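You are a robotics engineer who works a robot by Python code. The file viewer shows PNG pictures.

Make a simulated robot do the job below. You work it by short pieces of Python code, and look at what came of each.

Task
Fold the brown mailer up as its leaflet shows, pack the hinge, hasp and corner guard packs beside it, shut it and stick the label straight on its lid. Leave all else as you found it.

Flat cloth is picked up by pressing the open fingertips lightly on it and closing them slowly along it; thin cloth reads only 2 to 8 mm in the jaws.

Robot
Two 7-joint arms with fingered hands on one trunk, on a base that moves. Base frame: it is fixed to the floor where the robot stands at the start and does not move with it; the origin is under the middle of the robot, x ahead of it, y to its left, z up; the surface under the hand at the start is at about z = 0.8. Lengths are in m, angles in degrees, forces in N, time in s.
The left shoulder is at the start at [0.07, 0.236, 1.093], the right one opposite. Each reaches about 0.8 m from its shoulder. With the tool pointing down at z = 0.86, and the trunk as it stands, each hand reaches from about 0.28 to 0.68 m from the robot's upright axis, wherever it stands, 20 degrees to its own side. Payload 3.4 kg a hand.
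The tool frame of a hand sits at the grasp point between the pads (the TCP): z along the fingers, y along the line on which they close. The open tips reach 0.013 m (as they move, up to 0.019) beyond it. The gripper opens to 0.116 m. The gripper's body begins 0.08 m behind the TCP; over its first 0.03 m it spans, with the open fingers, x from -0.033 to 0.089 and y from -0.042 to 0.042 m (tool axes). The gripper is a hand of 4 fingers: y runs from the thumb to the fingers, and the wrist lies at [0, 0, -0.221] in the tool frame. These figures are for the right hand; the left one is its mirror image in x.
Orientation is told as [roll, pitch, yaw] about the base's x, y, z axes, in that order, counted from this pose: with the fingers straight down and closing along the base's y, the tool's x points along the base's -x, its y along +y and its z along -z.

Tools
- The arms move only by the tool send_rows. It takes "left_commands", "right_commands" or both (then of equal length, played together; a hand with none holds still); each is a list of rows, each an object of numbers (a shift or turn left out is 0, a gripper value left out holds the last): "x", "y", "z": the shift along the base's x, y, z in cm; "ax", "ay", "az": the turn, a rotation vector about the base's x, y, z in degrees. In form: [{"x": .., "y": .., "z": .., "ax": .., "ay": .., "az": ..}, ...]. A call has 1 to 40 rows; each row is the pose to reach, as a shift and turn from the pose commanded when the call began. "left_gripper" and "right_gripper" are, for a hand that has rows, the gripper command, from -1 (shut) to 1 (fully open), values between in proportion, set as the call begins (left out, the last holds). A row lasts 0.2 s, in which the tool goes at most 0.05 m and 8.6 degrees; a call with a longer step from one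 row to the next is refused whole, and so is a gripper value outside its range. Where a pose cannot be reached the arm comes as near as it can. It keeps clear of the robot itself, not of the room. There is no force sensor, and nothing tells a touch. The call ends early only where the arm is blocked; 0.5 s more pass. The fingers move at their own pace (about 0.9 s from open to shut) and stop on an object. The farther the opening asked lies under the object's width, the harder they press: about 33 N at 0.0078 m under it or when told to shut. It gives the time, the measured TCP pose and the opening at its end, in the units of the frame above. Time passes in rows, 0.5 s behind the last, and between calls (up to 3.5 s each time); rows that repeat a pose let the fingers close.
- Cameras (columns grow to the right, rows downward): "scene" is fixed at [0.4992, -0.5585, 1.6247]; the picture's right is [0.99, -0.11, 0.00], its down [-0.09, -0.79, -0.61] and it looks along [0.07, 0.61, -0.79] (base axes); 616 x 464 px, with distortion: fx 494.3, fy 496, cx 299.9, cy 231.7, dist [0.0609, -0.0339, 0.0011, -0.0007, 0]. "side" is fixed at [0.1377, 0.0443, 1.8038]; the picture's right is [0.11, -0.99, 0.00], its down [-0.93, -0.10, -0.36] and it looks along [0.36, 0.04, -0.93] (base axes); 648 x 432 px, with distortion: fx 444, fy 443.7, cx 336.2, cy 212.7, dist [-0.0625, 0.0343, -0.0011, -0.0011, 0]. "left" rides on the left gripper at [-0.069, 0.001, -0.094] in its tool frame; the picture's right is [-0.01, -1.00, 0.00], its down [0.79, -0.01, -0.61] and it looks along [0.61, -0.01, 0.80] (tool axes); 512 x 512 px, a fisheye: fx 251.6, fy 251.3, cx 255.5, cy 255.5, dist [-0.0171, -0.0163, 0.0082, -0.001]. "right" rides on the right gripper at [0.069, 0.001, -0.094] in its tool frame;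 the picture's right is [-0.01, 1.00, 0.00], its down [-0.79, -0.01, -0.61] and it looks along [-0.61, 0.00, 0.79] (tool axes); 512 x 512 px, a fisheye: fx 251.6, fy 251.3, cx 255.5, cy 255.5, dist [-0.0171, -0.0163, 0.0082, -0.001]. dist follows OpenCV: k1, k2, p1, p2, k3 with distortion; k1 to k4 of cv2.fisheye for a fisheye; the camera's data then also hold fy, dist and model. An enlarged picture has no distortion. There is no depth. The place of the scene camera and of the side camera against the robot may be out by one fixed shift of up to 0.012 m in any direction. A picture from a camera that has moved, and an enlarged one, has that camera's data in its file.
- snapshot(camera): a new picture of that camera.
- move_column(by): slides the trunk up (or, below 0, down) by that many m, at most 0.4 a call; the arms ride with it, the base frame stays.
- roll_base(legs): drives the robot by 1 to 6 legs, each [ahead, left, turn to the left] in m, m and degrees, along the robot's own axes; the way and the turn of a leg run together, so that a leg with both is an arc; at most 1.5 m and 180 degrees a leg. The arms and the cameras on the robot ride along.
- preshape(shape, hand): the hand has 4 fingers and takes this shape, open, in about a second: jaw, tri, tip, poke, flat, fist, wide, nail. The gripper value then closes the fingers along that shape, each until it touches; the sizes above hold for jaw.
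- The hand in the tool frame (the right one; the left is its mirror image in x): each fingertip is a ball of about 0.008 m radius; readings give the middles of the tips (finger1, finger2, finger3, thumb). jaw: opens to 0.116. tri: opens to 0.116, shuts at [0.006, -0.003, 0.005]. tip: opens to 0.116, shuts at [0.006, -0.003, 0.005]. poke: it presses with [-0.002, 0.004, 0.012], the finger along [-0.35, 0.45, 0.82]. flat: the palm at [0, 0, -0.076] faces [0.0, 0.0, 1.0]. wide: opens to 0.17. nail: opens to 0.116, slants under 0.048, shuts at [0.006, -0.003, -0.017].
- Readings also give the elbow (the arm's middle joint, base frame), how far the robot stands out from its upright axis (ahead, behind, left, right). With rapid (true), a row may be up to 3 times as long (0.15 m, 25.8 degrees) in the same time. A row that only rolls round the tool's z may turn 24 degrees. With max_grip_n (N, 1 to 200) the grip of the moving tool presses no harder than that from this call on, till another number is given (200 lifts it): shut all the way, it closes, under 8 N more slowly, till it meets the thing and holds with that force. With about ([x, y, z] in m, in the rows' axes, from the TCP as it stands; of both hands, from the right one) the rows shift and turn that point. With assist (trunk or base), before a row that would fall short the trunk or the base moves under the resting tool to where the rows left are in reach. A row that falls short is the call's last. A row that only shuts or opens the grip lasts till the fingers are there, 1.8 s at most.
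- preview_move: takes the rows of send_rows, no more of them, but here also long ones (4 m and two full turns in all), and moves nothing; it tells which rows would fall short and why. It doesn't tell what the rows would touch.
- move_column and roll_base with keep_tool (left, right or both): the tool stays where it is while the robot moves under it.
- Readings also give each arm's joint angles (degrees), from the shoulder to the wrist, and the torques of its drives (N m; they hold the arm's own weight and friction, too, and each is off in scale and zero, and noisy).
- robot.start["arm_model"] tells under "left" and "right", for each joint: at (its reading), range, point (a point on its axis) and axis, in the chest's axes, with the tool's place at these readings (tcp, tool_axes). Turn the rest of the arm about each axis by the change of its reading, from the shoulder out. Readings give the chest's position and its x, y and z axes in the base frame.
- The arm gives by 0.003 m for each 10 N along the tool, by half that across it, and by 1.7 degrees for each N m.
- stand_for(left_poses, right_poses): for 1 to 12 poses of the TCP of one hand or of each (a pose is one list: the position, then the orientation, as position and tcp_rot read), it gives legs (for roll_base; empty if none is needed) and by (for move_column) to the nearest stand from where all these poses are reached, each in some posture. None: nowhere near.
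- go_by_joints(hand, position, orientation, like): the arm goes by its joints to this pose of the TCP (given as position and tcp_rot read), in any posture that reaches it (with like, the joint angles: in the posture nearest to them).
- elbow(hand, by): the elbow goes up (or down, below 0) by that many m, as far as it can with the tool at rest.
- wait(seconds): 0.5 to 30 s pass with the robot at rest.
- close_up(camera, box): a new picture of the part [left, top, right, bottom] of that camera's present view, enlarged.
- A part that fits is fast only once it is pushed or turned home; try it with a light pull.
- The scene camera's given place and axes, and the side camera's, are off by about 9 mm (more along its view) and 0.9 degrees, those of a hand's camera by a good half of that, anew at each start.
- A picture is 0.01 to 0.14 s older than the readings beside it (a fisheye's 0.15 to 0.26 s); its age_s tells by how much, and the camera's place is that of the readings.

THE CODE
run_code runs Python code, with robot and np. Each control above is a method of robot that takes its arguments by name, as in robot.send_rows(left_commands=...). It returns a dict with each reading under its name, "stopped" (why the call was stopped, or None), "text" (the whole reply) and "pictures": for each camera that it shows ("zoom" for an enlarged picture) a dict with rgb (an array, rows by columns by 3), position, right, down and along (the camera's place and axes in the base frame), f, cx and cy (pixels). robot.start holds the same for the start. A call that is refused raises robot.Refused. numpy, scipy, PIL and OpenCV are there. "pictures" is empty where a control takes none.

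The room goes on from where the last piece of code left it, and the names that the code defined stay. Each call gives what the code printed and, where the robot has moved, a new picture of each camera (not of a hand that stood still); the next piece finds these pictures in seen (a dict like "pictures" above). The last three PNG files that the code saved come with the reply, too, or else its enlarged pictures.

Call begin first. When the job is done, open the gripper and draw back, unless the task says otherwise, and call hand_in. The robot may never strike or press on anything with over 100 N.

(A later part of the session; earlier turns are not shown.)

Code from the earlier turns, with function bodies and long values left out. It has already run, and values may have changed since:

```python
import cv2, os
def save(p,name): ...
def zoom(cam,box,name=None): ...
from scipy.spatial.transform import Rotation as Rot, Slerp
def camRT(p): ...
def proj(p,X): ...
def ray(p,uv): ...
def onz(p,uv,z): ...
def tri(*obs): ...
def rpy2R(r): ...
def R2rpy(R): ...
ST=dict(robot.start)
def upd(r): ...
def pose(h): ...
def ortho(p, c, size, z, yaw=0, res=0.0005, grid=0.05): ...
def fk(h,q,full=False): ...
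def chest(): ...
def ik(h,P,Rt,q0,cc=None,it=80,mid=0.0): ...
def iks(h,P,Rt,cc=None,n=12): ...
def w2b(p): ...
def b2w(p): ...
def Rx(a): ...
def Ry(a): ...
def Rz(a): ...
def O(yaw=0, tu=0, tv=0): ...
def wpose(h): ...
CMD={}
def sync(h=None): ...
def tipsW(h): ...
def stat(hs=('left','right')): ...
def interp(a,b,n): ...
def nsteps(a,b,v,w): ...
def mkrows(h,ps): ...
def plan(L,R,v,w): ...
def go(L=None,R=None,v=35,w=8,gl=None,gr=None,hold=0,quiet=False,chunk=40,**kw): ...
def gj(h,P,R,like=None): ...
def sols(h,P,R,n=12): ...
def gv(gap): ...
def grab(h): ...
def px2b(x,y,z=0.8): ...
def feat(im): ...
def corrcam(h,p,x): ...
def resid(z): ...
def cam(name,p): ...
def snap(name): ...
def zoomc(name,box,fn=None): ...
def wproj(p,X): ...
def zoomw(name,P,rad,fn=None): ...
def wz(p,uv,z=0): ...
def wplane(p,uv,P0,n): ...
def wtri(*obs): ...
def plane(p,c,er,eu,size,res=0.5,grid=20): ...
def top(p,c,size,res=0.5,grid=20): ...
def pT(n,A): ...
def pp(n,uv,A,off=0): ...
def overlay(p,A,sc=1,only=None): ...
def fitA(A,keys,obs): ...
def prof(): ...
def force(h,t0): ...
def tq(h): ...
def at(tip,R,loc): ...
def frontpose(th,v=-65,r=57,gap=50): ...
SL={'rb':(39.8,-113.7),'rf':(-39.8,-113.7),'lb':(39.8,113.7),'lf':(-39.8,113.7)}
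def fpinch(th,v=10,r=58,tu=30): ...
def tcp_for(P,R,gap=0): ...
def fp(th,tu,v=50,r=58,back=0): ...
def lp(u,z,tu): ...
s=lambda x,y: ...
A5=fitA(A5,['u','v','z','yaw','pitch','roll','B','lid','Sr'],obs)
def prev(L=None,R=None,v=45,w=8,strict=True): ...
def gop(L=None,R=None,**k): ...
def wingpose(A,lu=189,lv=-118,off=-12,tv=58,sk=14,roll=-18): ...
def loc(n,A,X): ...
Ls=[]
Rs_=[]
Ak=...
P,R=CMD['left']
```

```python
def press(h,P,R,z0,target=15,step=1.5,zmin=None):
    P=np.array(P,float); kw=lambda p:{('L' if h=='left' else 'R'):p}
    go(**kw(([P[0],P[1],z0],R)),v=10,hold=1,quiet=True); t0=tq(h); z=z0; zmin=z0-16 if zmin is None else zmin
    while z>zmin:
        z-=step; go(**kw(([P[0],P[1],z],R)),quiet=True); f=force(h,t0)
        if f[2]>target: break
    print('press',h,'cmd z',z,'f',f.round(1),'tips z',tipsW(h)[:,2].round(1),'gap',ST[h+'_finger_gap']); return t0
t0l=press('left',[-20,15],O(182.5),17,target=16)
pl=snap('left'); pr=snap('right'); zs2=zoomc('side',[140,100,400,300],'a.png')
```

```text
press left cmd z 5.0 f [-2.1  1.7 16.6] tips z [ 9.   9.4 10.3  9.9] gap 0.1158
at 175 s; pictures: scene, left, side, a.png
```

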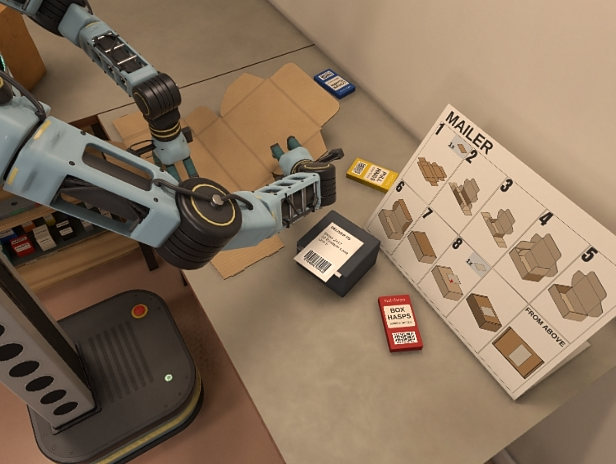

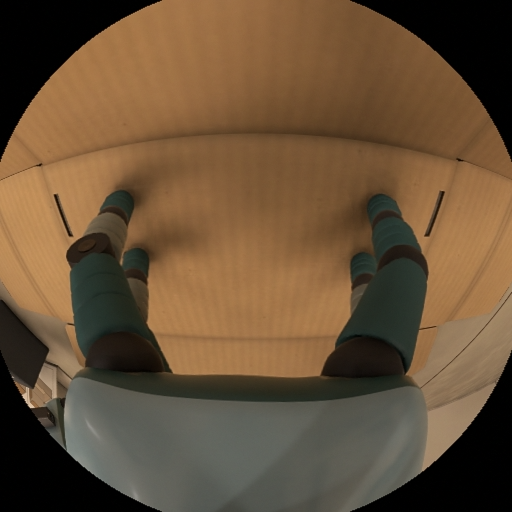

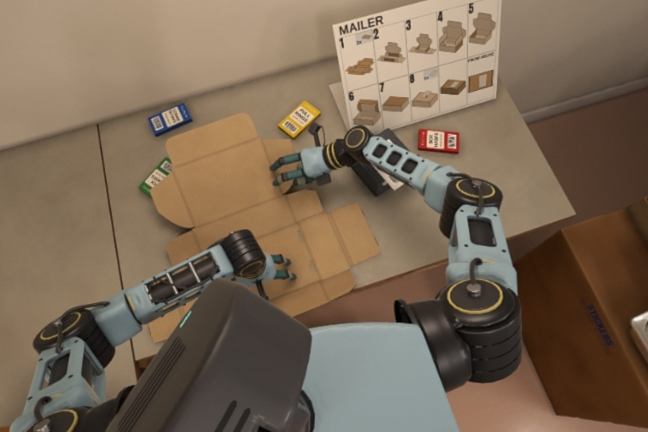

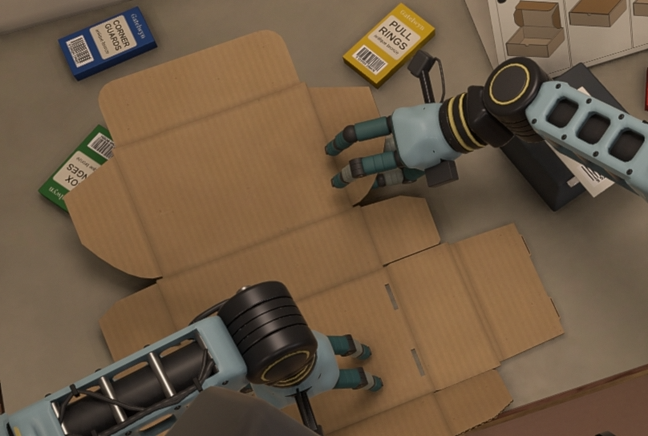

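```python
obs=[(zs2,(391,297),'base',SL['rb']),(zs2,(418,362),'base',SL['rf']),(zs2,(160,277),'lid',(151,109)),(zs2,(301,85),'lid',(297,-109)),(zs2,(370,87),'Wr',(268,-174)),(zs2,(65,194),'Wl',(268,174)),(zs2,(563,335),'Ir',(-71,-273)),(zs2,(113,146),'lid',(297,109)),
(pl,(63,215),'base',SL['rf']),(pl,(435,213),'base',SL['lf'])]
A=fitA(dict(u=5,v=8,yaw=2.5,F=43,B=20,lid=5),['u','v','yaw','B','lid','Wr'],obs)
print(loc('lid',A,tipsW('right')))
def backpose(B,dl=5,lu=200,lv=-118,off=-10):
    Ak=dict(A,B=B,lid=dl); th=B+dl
    return wingpose(Ak,lu=lu,lv=lv,off=off,roll=0.95*th,sk=float(np.interp(th,[25,80,140],[14,0,-5])),tv=60)
prev(R=[backpose(b) for b in range(30,126,10)],strict=False)
for b in (30,60,90,120): print(b,backpose(b)[0].round())
```

```text
{'u': 10.4, 'v': 13.2, 'yaw': 3.5, 'B': 25.7, 'lid': -3.5, 'Wr': 8.9} res mm [-0.3 -0.1 -1.8 -0.1  2.2 -0.5  5.  -2.  -0.4  0.4 -1.9  2.  -0.1 -0.8 -0.1  4.2  1.   0.4  0.4  3.4]
[[ 209.5 -138.3   -9.8]
 [ 172.8 -132.    -4.3]
 [ 182.3 -104.9   32. ]
 [ 219.  -112.3   26. ]]
30 [193. -85.  77.]
60 [140. -93. 117.]
90 [  76. -104.  127.]
120 [  17. -115.  104.]
at 175 s; pictures: scene, side
```

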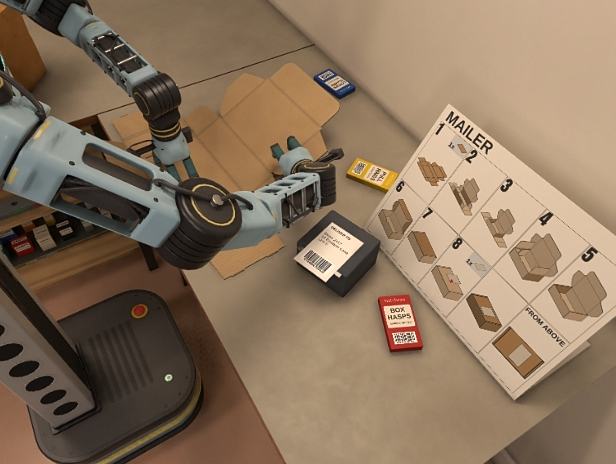

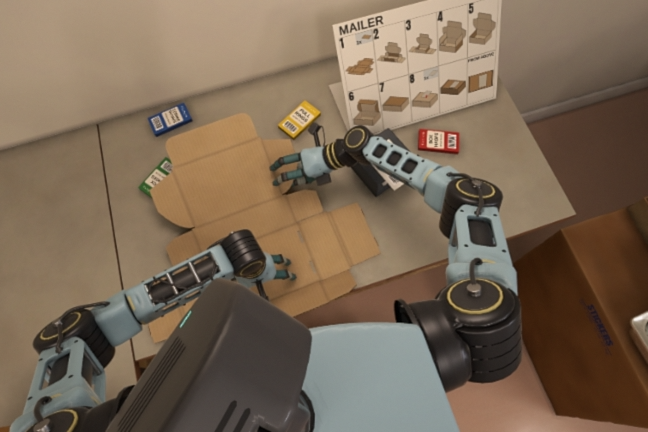

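```python
gop(R=[backpose(b,0) for b in range(25,96,10)],v=12,w=5,hold=1)
zc2=zoomc('scene',[100,20,360,280],'a.png'); pl=snap('left'); pr=snap('right')
```

```text
right P [  65.1 -107.5  129.1] dP [-4.6 -2.7  2.3] dR [-0.1 -0.  -0.3] gap 0.0304 q [ 34  53 -63  95 122 -49   2] elb [-169. -457.  346.]
at 180 s; pictures: scene, right, side, a.png
```

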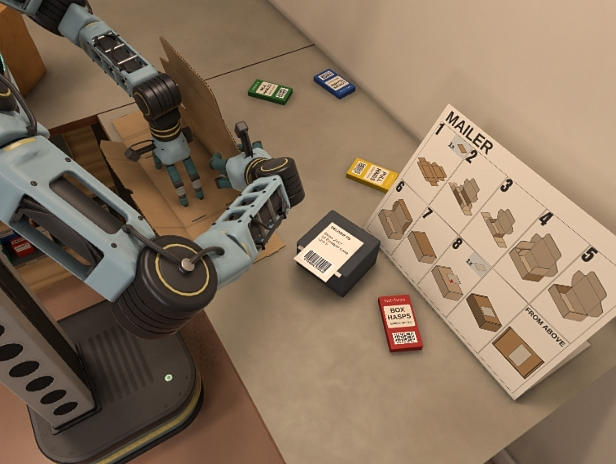

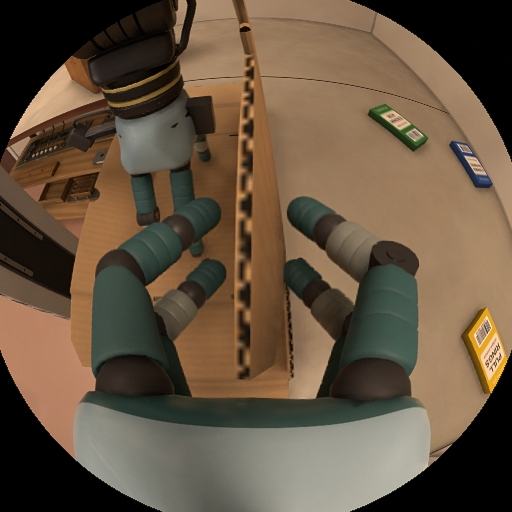

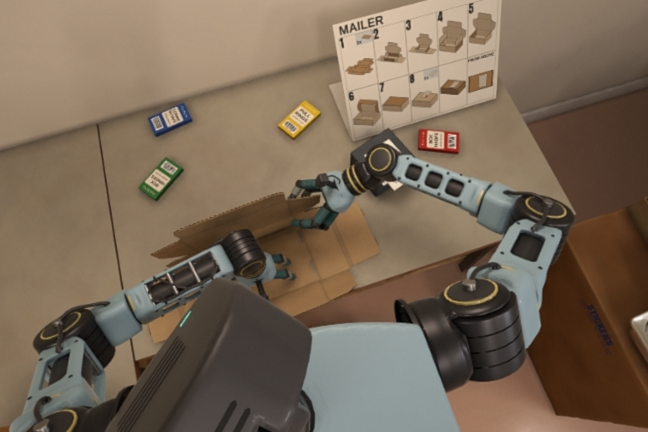

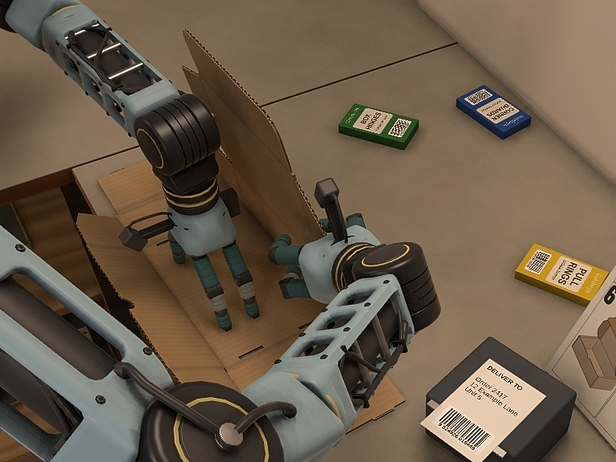

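```python
zs2=zoomc('side',[140,140,400,340],'a.png')
ims=[overlay(pr,dict(A,B=88,lid=12,Wr=10),1)]
for b in (85,75,65,55):
    go(R=backpose(b,0),v=8,hold=1,quiet=True); ims.append(snap('right')['rgb'])
pr2=snap('right'); zc3=zoomc('scene',[100,20,360,280],'c.png')
save(np.hstack([cv2.resize(i,(320,320)) for i in ims[1:]]),'b.png')
```

```text
at 186 s; pictures: scene, right, side, a.png, c.png, b.png
```

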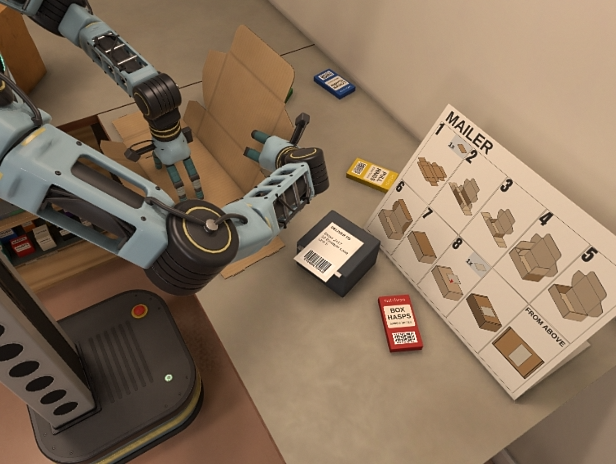

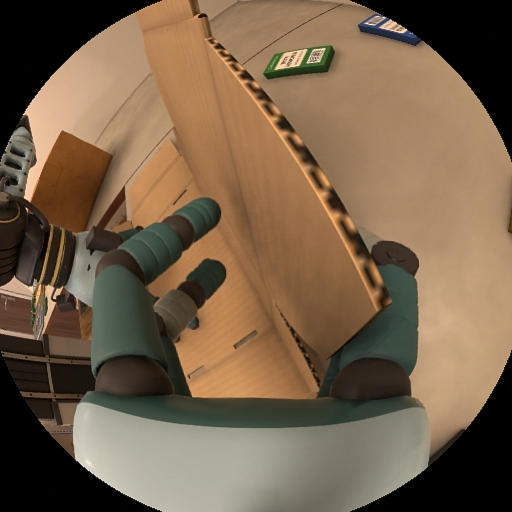

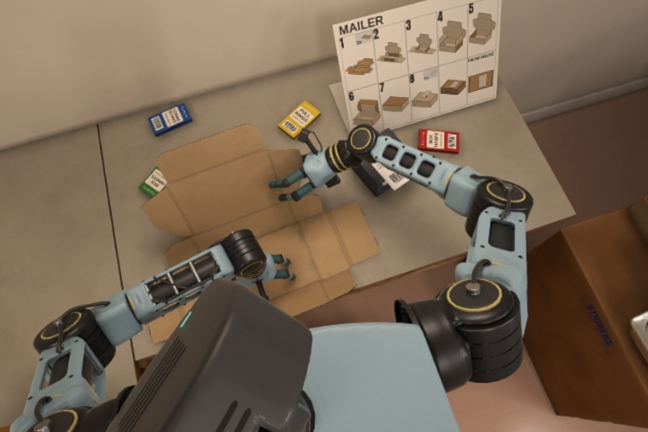

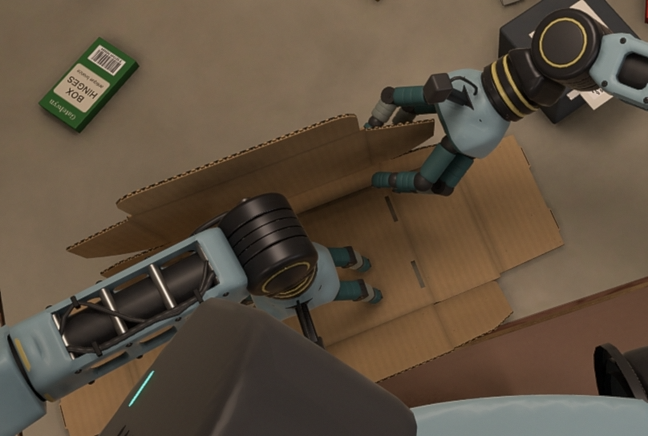

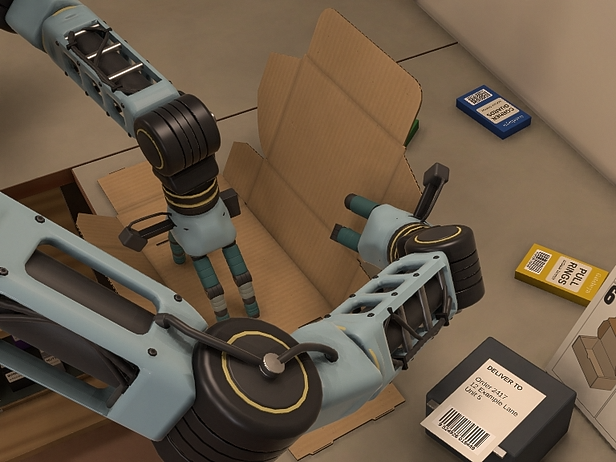

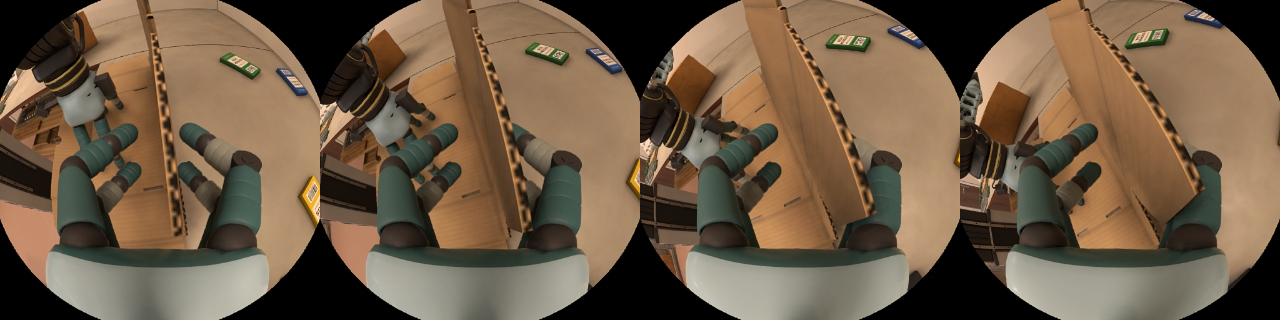

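```python
obs=[(zs2,(391,209),'base',SL['rb']),(zs2,(418,274),'base',SL['rf']),(zs2,(563,245),'Ir',(-71,-273)),(zs2,(66,250),'Wl',(268,174)),(zs2,(433,120),'Wr',(268,-174)),(zs2,(101,273),'Bel',(133,189)),(zs2,(352,113),'T',(361,-99)),(zs2,(117,203),'T',(361,99)),
(zc2,(250,353),'base',SL['rb']),(zc2,(183,66),'Wl',(268,174)),(zc2,(185,30),'T',(361,99)),(zc2,(77,214),'Fel',(-133,189))]
A6=fitA(dict(A,B=90,lid=5),['u','v','yaw','B','lid','T','Wr','F'],obs)
zs3=zoomc('side',[140,100,400,300],'a.png')
obs=[(zc3,(233,143),'Bel',(133,189)),(zc3,(268,56),'Wl',(268,174)),(zc3,(326,9),'T',(361,99)),(zc3,(421,88),'T',(361,-99)),(zc3,(405,148),'lid',(297,-109))]
A7=fitA(dict(A6,B=60,lid=0,T=0),['B','lid','T'],obs)
print(loc('lid',A7,tipsW('right')))
```

```text
{'u': -12.2, 'v': 10.3, 'yaw': 5.2, 'B': 72.1, 'lid': 27.3, 'T': 2.3, 'Wr': 14.1, 'F': 62.2} res mm [  6.9  17.4   7.8  17.    9.1  13.7   0.2  -1.8  -1.7   0.3  -1.7   4.5  -3.8  -2.5   1.   -2.2  54.8 -28.1   0.2   4.6  -3.4   4.3  -9.6  -9.6]
{'B': 48.8, 'lid': 8.2, 'T': 3.3} res mm [-14.6   8.4  -3.5   9.4  -4.4  13.9  -1.6  15.   -3.7  11.4]
[[ 227.8 -118.1  -19.7]
 [ 191.9 -129.2  -12.6]
 [ 193.7 -105.9   28.2]
 [ 229.7  -97.3   20.5]]
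at 186 s; pictures: a.png
```

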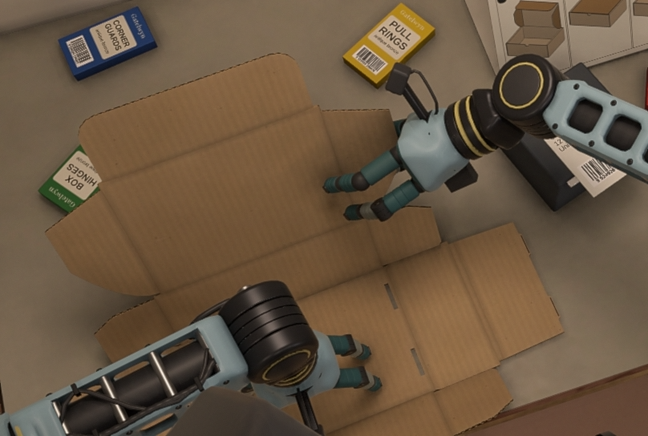

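```python
obs=[(zs2,(391,209),'base',SL['rb']),(zs2,(418,274),'base',SL['rf']),(zs2,(563,245),'Ir',(-71,-273)),(zs2,(66,250),'Wl',(268,174)),(zs2,(433,120),'Wr',(268,-174)),(zs2,(101,273),'Bel',(133,189)),(zs2,(352,113),'T',(361,-99)),(zs2,(117,203),'T',(361,99)),
(zc2,(183,66),'Wl',(268,174)),(zc2,(185,30),'T',(361,99)),(zc2,(77,214),'Fel',(-133,189))]
A6=fitA(dict(A,B=90,lid=5),['u','v','yaw','B','lid','T','Wr','F'],obs)
obs=[(zc3,(233,143),'Bel',(133,189)),(zc3,(268,56),'Wl',(268,174)),(zc3,(326,9),'T',(361,99)),(zc3,(421,88),'T',(361,-99)),(zc3,(405,148),'lid',(297,-109)),(zs3,(94,335),'Bel',(133,189)),(zs3,(46,232),'Wl',(268,174)),(zs3,(388,109),'Wr',(268,-174))]
A7=fitA(dict(A6,B=60,lid=0,T=0),['B','lid','T','Wr'],obs)
print(loc('lid',A7,tipsW('right')))
save(np.hstack([overlay(zc2,A6),overlay(zc3,A7)]),'a.png')
```

```text
{'u': 9.2, 'v': 12.2, 'yaw': 4.0, 'B': 95.2, 'lid': 2.6, 'T': 2.7, 'Wr': 8.9, 'F': 35.8} res mm [ 0.5  0.3 -0.4  0.   0.7  0.2  0.1 -2.4  1.  -0.2 -1.9  0.6 -1.9 -0.6  0.5 -3.5 -1.2  1.9 -4.4  0.6  1.1  0.4]
{'B': 61.4, 'lid': -1.3, 'T': 1.1, 'Wr': 0.8} res mm [-0.5 -2.5  2.6 -3.2 -0.8  1.1 -0.3  5.3 -2.4  2.6 -0.8 -0.4 -0.4 -0.   0.7 -0.4]
[[ 215.7 -114.6  -23.5]
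 [ 180.4 -126.3  -14.8]
 [ 184.1 -103.7   26.3]
 [ 219.6  -94.5   16.8]]
at 186 s; pictures: a.png
```

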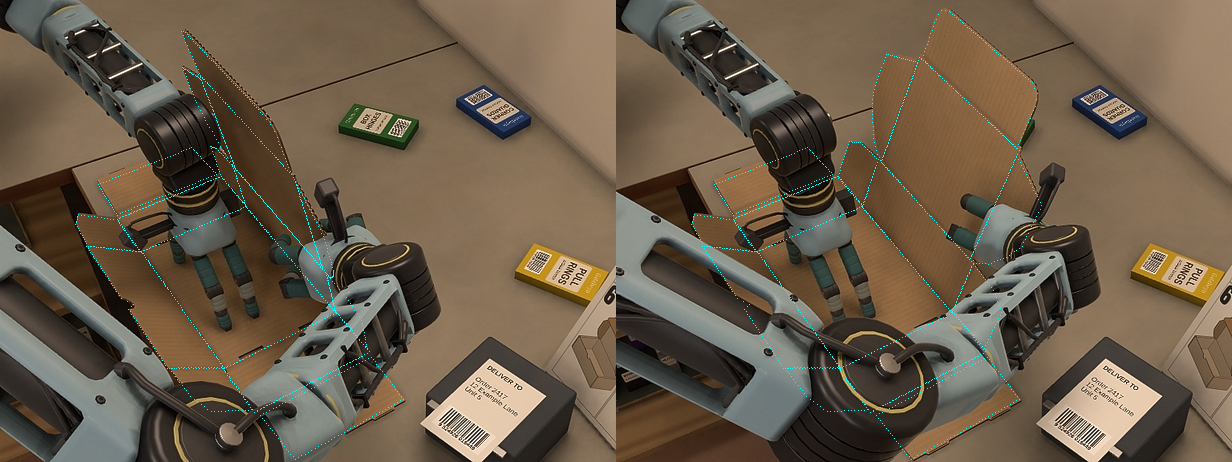

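```python
A=dict(A7)
def L2W(p,A_=None):
    A_=A_ or A; return Rz(A_['yaw'])@np.array(p,float)+[A_['u'],A_['v'],0]
def OB(yaw=0,tu=0,tv=0): return Rz(A['yaw'])@O(yaw,tu,tv)
go(L=([-20,15,30],None),v=8)
gop(L=[([-20,30,80],None),(L2W([-10,150,80]),OB(150)),(L2W([0,236,60]),OB(90))],v=25)
t0l=press('left',L2W([0,236,0]),OB(90),17,target=12)
pl=snap('left')
```

```text
left P [-17.4  14.5  32.5] dP [ 2.6 -0.5  2.5] dR [-0.2 -0.   0. ] gap 0.116 q [ 41  24 -83 103  44 -86  -9] elb [-104.  305.  295.]
left P [ -8.  246.5  60. ] dP [-0.8 -1.1 -0. ] dR [0.3 0.1 0.1] gap 0.1158 q [  50   69  -88  120   58  -68 -118] elb [-180.  466.  413.]
press left cmd z 8.0 f [-0.5  3.1 14.7] tips z [ 9.8  8.2 10.1  8.3] gap 0.116
at 197 s; pictures: scene, left, side
```

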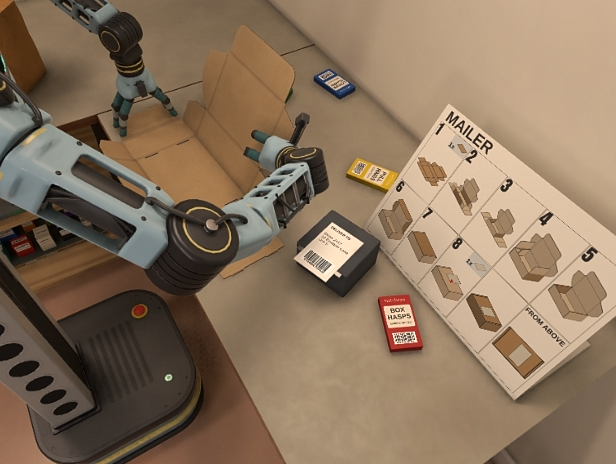

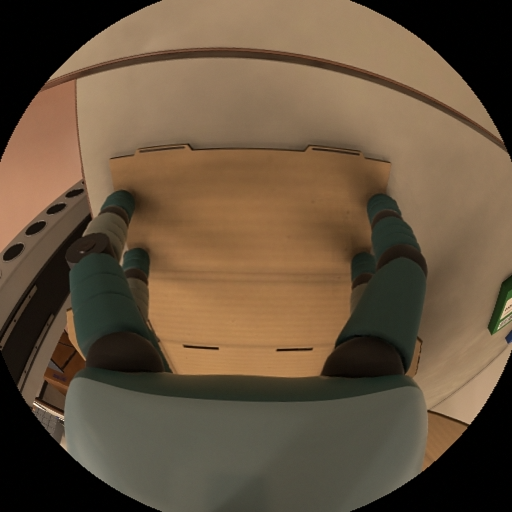

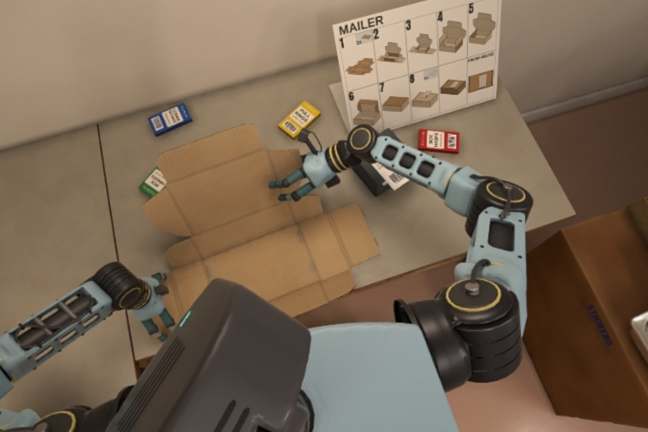

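```python
gop(R=[backpose(b,3) for b in range(65,126,10)],v=12,w=5,hold=4)
zc2=zoomc('scene',[60,20,360,300]); pr=snap('right')
gop(R=[backpose(b,0) for b in (115,105,95,85,80)],v=10,w=5,hold=2)
zc3=zoomc('scene',[60,20,360,300]); pr2=snap('right'); zs3=zoomc('side',[140,140,400,340],'b.png')
save(np.hstack([overlay(zc2,dict(A,B=125,lid=3)),overlay(zc3,dict(A,B=90,lid=0))]),'a.png')
```

```text
right P [   5.8 -120.2   98. ] dP [-3.5 -3.7 -0.2] dR [ 0.2  0.1 -0.3] gap 0.0301 q [ 23  58 -59 100 121 -48 -36] elb [-204. -469.  340.]
right P [  98.2 -102.3  128.4] dP [-4.1 -2.8  0.7] dR [-0.2 -0.  -0.1] gap 0.0302 q [ 39  49 -65  88 122 -51  16] elb [-149. -440.  342.]
at 206 s; pictures: scene, right, side, b.png, a.png
```

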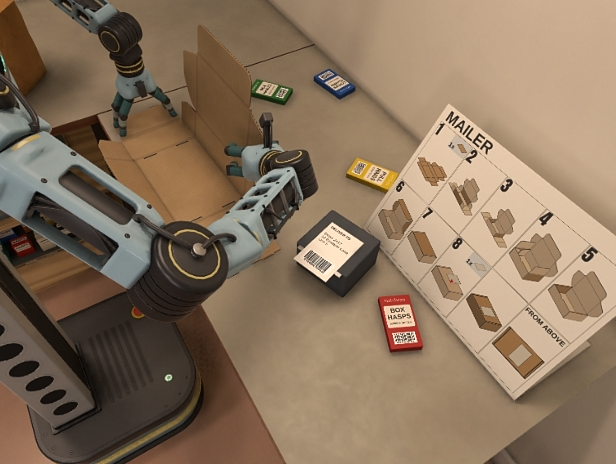

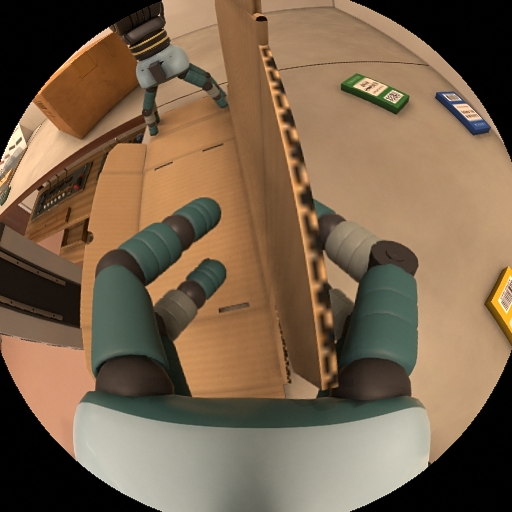

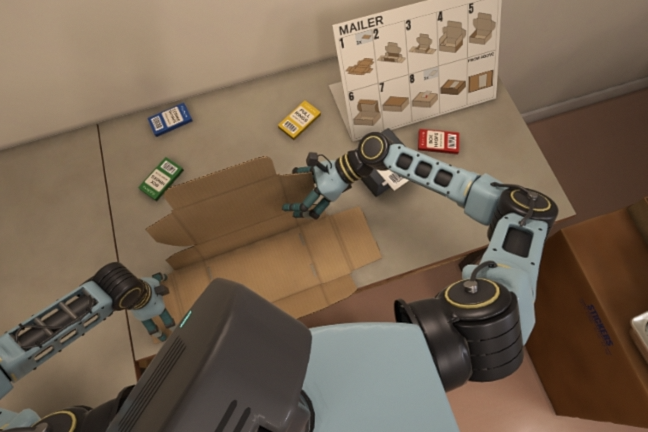

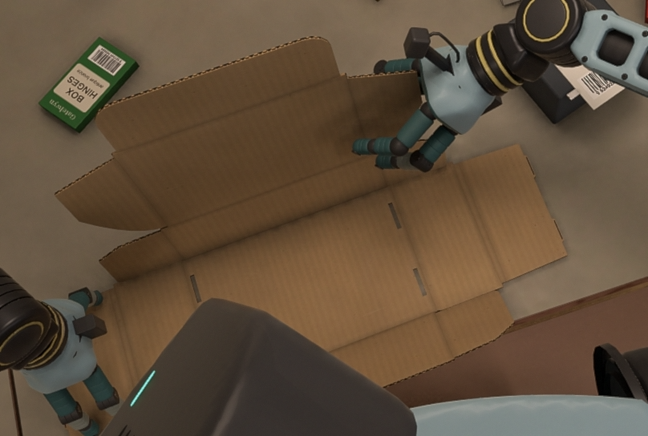

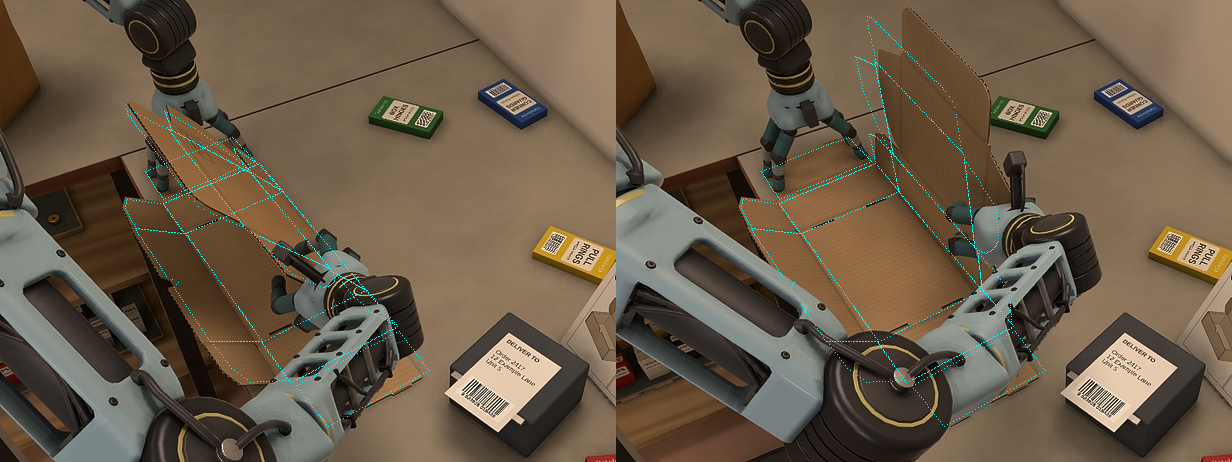

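```python
obs=[(zs3,(394,216),'base',SL['rb']),(zs3,(420,282),'base',SL['rf']),(zs3,(196,288),'base',SL['lb']),(zs3,(567,255),'Ir',(-71,-273)),(zs3,(54,195),'Wl',(268,174)),(zs3,(99,261),'Bel',(133,189)),(zs3,(326,38),'T',(361,-99)),(zs3,(98,113),'T',(361,99)),(zs3,(345,73),'lid',(297,-109)),(zc3,(906-616,9),'T',(361,99)),(zc3,(879-616,50),'Wl',(268,174))]
A=fitA(dict(A,B=82),['u','v','yaw','B','lid','T'],obs); print(loc('lid',A,tipsW('right')))
gop(R=[backpose(b,3) for b in list(range(85,136,10))+[138]],v=12,w=5,hold=4)
zc2=zoomc('scene',[60,20,360,300]); pr=snap('right')
gop(R=[backpose(b,0) for b in (128,115,105,95,85)],v=10,w=5,hold=2)
zc3=zoomc('scene',[60,20,360,300]); pr2=snap('right'); zs3=zoomc('side',[140,140,400,340],'b.png')
save(np.hstack([overlay(zc2,dict(A,B=138,lid=3)),overlay(zc3,dict(A,B=90,lid=0))]),'a.png')
```

```text
{'u': 4.0, 'v': 11.7, 'yaw': 2.4, 'B': 82.3, 'lid': -3.2, 'T': 3.3} res mm [ 1.3 -0.5 -0.4 -0.7 -0.3 -0.3 -0.   1.4  1.7 -2.2 -0.4  0.4 -2.4 -1.8 -1.3 -1.5  1.2  0.3 -3.6  0.2 -0.5  1.8]
[[ 219.1 -109.6  -18.3]
 [ 185.1 -126.1  -14.5]
 [ 186.  -118.5   31.6]
 [ 219.5 -101.6   27. ]]
right P [ -22.2 -123.3   78.4] dP [-4.2 -3.   1. ] dR [ 0.4 -0.  -0.3] gap 0.0301 q [ 17  58 -58 100 121 -48 -53] elb [-223. -472.  338.]
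right P [  79.4 -107.1  129. ] dP [-3.6 -2.4  0.6] dR [-0.1 -0.1 -0.3] gap 0.0307 q [ 37  52 -65  92 123 -49  12] elb [-164. -451.  346.]
at 213 s; pictures: scene, right, side, b.png, a.png
```

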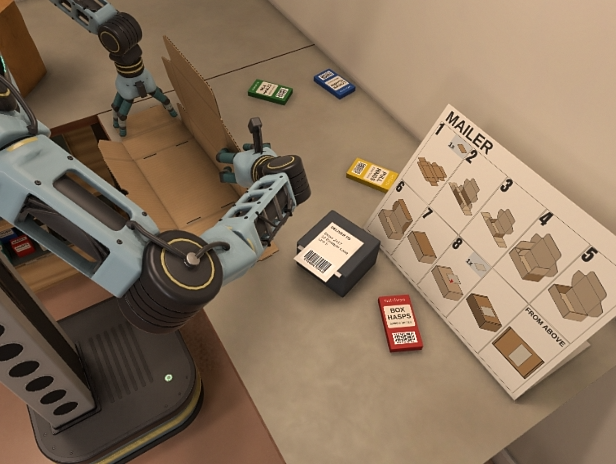

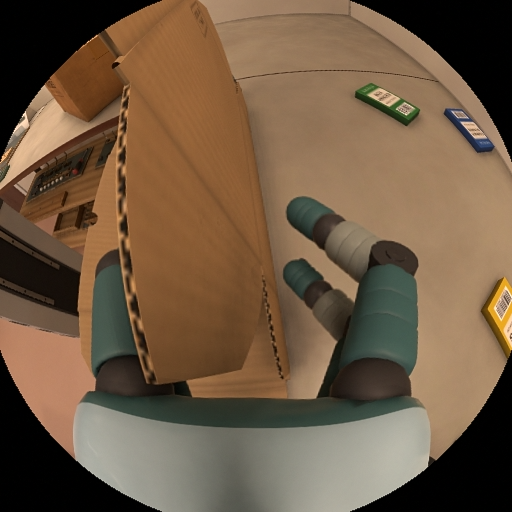

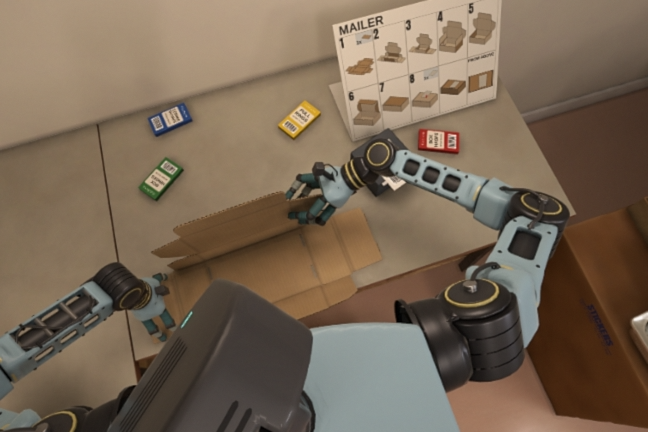

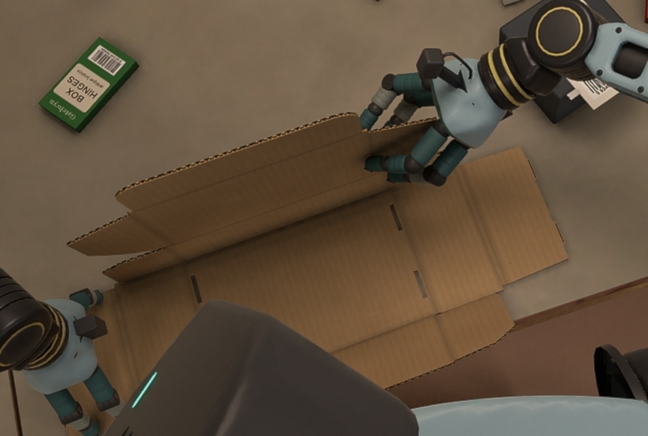

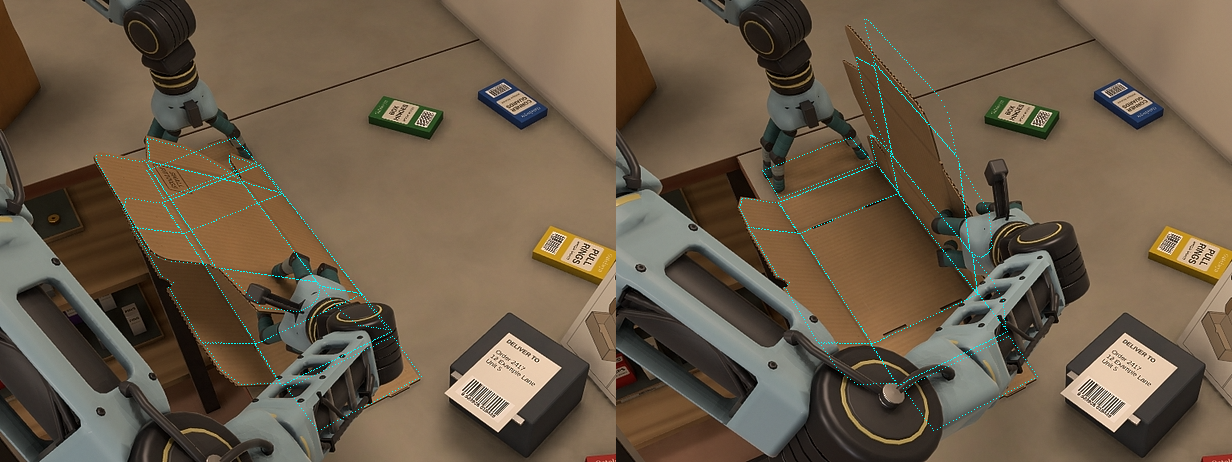

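```python
obs=[(zs3,(396,218),'base',SL['rb']),(zs3,(421,284),'base',SL['rf']),(zs3,(197,289),'base',SL['lb']),(zs3,(568,258),'Ir',(-71,-273)),(zs3,(66,245),'Wl',(268,174)),(zs3,(102,273),'Bel',(133,189)),(zs3,(355,113),'T',(361,-99)),(zs3,(116,196),'T',(361,99)),(zc3,(848-616,25),'T',(361,99)),(zc3,(843-616,61),'Wl',(268,174))]
A=fitA(dict(A,B=94),['u','v','yaw','B','lid','T'],obs); print(loc('lid',A,tipsW('right')))
def lidgrip(B,dl,lu=200,lv=-112,tv=62):
    Ak=dict(A,B=B,lid=dl); Rw,t=pT('lid',Ak)
    # tool: closing axis along the lid normal, fingers along +v tilted toward the crease
    zt=Rw@np.array([-np.cos(np.radians(tv)),np.sin(np.radians(tv)),0]); yt=Rw@np.array([0,0,-1.]); R=np.c_[np.cross(yt,zt),yt,zt]
    return at(pp('lid',(lu,lv),Ak,-1.3),R,(0,0,5))
g=lidgrip(A['B'],A['lid']); print(g[0],CMD['right'][0],Rot.from_matrix(g[1]@CMD['right'][1].T).as_rotvec(degrees=True))
gop(R=g,v=5,w=3,hold=1); go(gr=gv(5),hold=4); print(loc('lid',A,tipsW('right')))
gop(R=[lidgrip(90,-8),lidgrip(87,-22)],v=4,w=3,hold=2)
zc2=zoomc('scene',[60,20,360,300])
gop(R=[lidgrip(89,-12)],v=4,w=3,hold=1); go(gr=gv(45),hold=4)
zc3=zoomc('scene',[60,20,360,300]); zs3=zoomc('side',[140,140,400,340],'b.png')
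save(np.hstack([overlay(zc2,dict(A,B=87,lid=-22)),overlay(zc3,dict(A,B=89,lid=-10))]),'a.png')
```

```text
{'u': 2.0, 'v': 11.5, 'yaw': 2.1, 'B': 94.6, 'lid': 1.2, 'T': 1.0} res mm [ 0.2 -0.4 -0.7 -0.4 -0.8 -0.1 -0.   1.4  1.4 -1.8 -0.1  0.  -2.8 -1.4  1.1 -4.2 -5.2  1.7 -0.8  1.6]
[[ 213.3 -111.3  -35.1]
 [ 181.7 -129.9  -25.7]
 [ 191.7 -123.4   19.5]
 [ 223.4 -106.     8.5]]
[  72.2901 -102.4156  125.9724] [  82.9434 -104.7908  128.3583] [  2.0741 -13.8481   6.2623]
right P [  68.3 -106.3  127.1] dP [-4.  -3.9  1.1] dR [ 0.  -0.3 -0.2] gap 0.0307 q [ 31  53 -61  94 123 -48  -6] elb [-176. -453.  339.]
right P [  68.3 -106.3  127.1] dP [-4.  -3.9  1.1] dR [ 0.  -0.2 -0.2] gap 0.0067 q [ 31  53 -61  94 123 -48  -6] elb [-176. -453.  339.]
[[ 218.9 -108.    -5.1]
 [ 185.5 -127.    -6.5]
 [ 185.4 -126.     9.3]
 [ 218.7 -109.1   10.5]]
right P [ 107.  -103.5  123.7] dP [-2.4 -2.5  2.9] dR [ 0.2 -0.4 -0.1] gap 0.0071 q [ 46  37 -67  65 130 -72  14] elb [-107. -395.  335.]
right P [  95.4 -103.7  127.3] dP [-1.2 -2.2  2.6] dR [-0.3 -0.  -0. ] gap 0.0068 q [ 41  44 -65  78 126 -62   8] elb [-132. -423.  337.]
right P [  92.3 -103.4  124. ] dP [-4.2 -1.9 -0.7] dR [-0.3  0.1 -0.1] gap 0.0447 q [ 41  44 -65  78 126 -62   8] elb [-134. -423.  340.]
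at 224 s; pictures: scene, right, side, b.png, a.png
```

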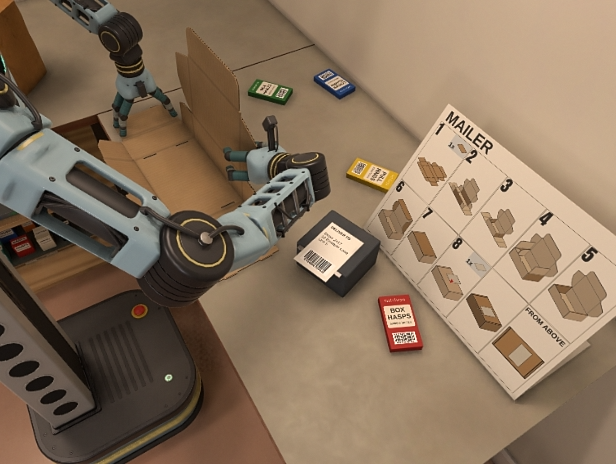

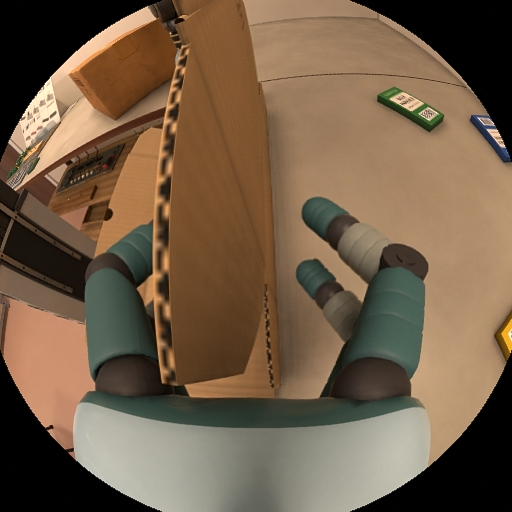

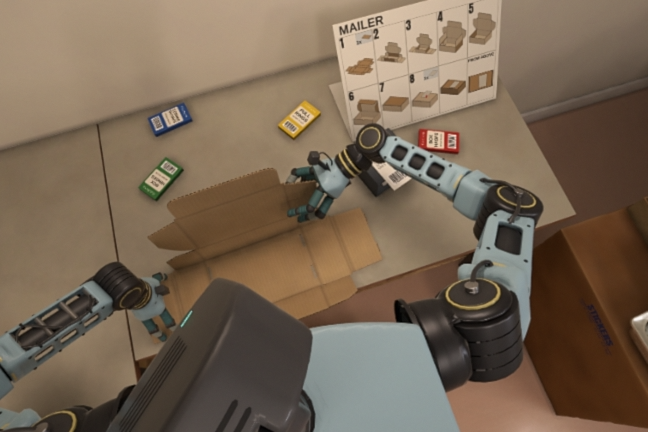

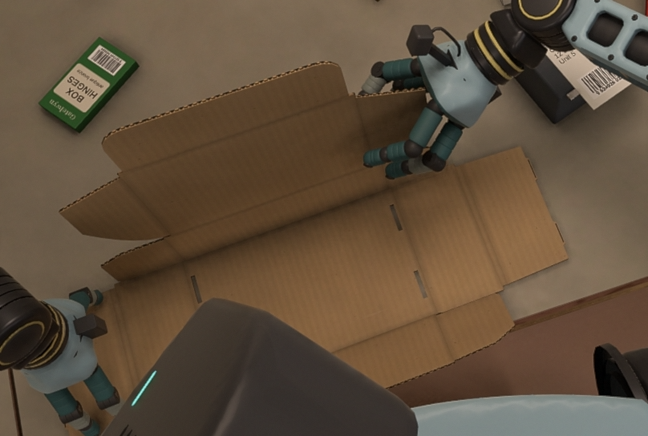

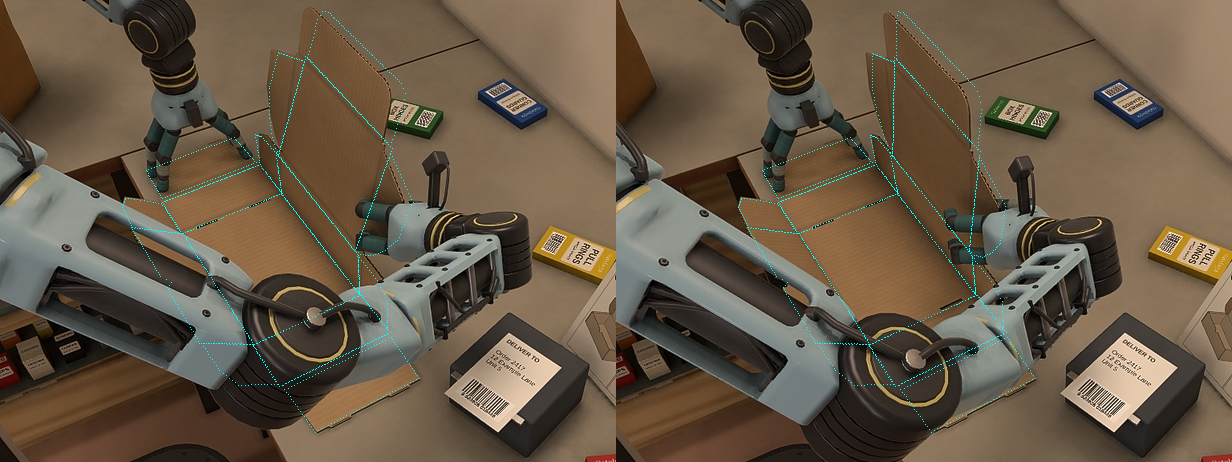

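```python
obs=[(zs3,(396,218),'base',SL['rb']),(zs3,(421,284),'base',SL['rf']),(zs3,(197,289),'base',SL['lb']),(zs3,(568,258),'Ir',(-71,-273)),(zs3,(58,211),'Wl',(268,174)),(zs3,(101,266),'Bel',(133,189)),(zs3,(335,62),'T',(361,-99)),(zs3,(102,141),'T',(361,99)),(zs3,(354,95),'lid',(297,-109)),(zc3,(887-616,12),'T',(361,99)),(zc3,(866-616,52),'Wl',(268,174))]
A=fitA(A,['u','v','yaw','B','lid','T'],obs); print(loc('lid',A,tipsW('right')))
P,R=CMD['right']
gop(R=[(P+[-4,-95,25],R)],v=15)
def frontpose(th,v=-80,r=57,gap=40,tv=8):
    tip=pp('F',(-76-r,v),dict(A,F=th),off=-10.5)
    R=OB(90,float(np.interp(th,[30,75,140],[25,0,-5])),tv)
    return at(tip,R,(0,gap/2+8,5))
g=frontpose(28,r=72); print(g[0]); sols('right',*g); sols('right',*frontpose(135))
```

```text
{'u': 2.0, 'v': 11.8, 'yaw': 2.1, 'B': 86.8, 'lid': -1.9, 'T': 0.7} res mm [ 0.  -0.3 -1.  -0.3 -1.  -0.3 -0.2  1.7  1.5 -0.7 -1.1 -0.1 -1.8 -1.4  0.7 -4.   0.5 -1.4 -4.6  1.7 -0.8  3.2]
[[ 210.4 -105.5  -33.8]
 [ 177.5 -123.   -29. ]
 [ 185.5 -123.5   31.4]
 [ 219.8 -105.6   25.7]]
right P [  88.9 -198.5  150.7] dP [-3.6 -2.   1. ] dR [-0.1  0.1 -0.3] gap 0.0447 q [ 40  54 -61  78 132 -72   2] elb [-156. -462.  365.]
[-116.1792  -73.2835   40.8518]
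    right 15 [   4.   40.  -79.  129.  -12.  -78. -101.] elbow [-261. -407.  260.]
    right 7 [-39.  16. -40. 129. 157.  65.  38.] elbow [-434. -305.  270.]
    right 1 [ 164.  146.  120.  129.  -17.  -74. -116.] elbow [-338. -383.  250.]
    right 0 [  78.    7. -145.  129. -164.   75.  148.] elbow [ -24. -273.  410.]
    right 0 [-62. -23. -24. 129. -22. -48. 172.] elbow [-489. -137.  350.]
    right 39 [  52.   33.  -90.  105. -119.   73.   72.] elbow [ -92. -374.  340.]
    right 39 [  55.   33.  -92.  105.   62.  -72. -108.] elbow [ -83. -378.  350.]
    right 0 [ -9. -23. -13. 105. 164. 104.   5.] elbow [-292. -139.  240.]
at 226 s; pictures: scene, right, side
```

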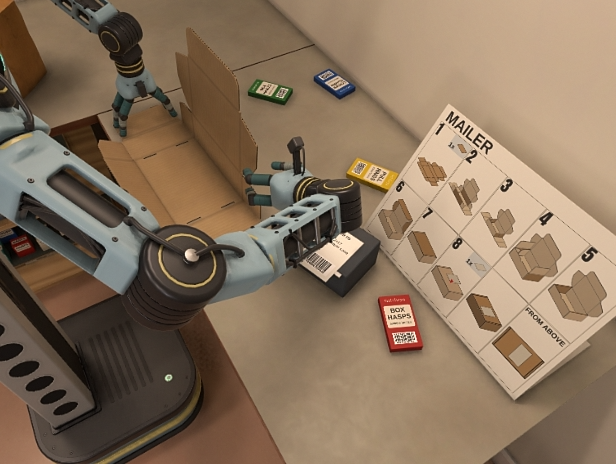

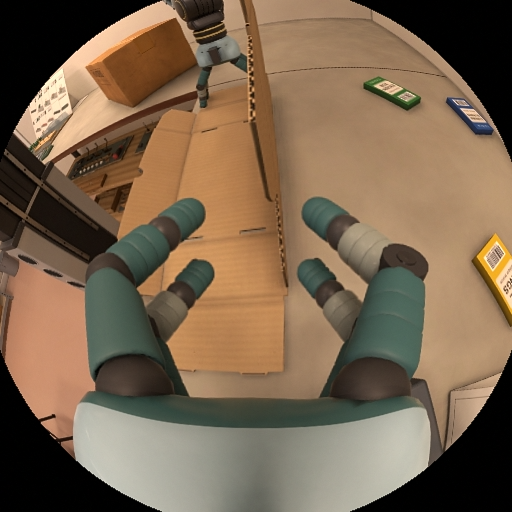

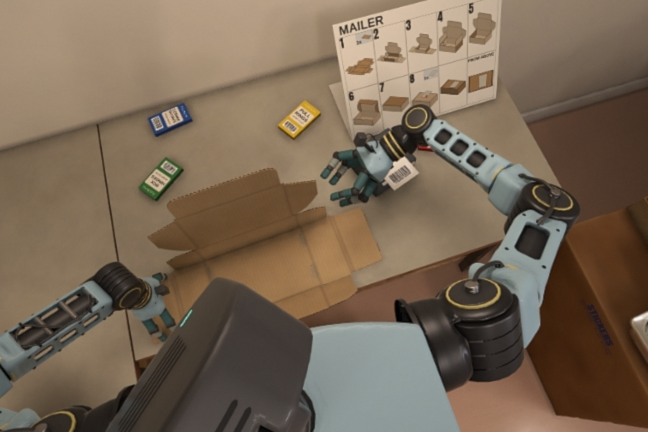

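```python
def frontpose(th,v=-75,r=57,gap=40,tv=8):
    tip=pp('F',(-76-r,v),dict(A,F=th),off=-10.5)
    R=OB(-90,float(np.interp(th,[30,75,140],[22,0,0])),tv)
    return at(tip,R,(0,-(gap/2+8),5))
g0=frontpose(36); g1=(g0[0]+[-22,0,0],g0[1])
app=[([-30,-170,150],OB(-90,0,35)),([-110,-85,115],OB(-90,8,12)),(g1[0]+[0,0,35],g1[1]),g1,g0]
arc=[frontpose(t) for t in list(range(45,130,10))+[134]]
prev(R=app+arc)
go(R=app[:-1],gr=gv(40),v=25,hold=1); print(loc('F',A,tipsW('right')))
```

```text
right P [-126.8  -70.9   39.4] dP [-6.2 -3.3  0.6] dR [-0.2 -0.3 -0.3] gap 0.0398 q [ 26  40 -97 130   2 -81  93] elb [-187. -408.  285.]
[[-126.8  -58.4   20.3]
 [-122.3  -95.8   18.2]
 [-154.1  -96.4  -28. ]
 [-158.8  -58.1  -25.2]]
at 230 s; pictures: scene, right, side
```

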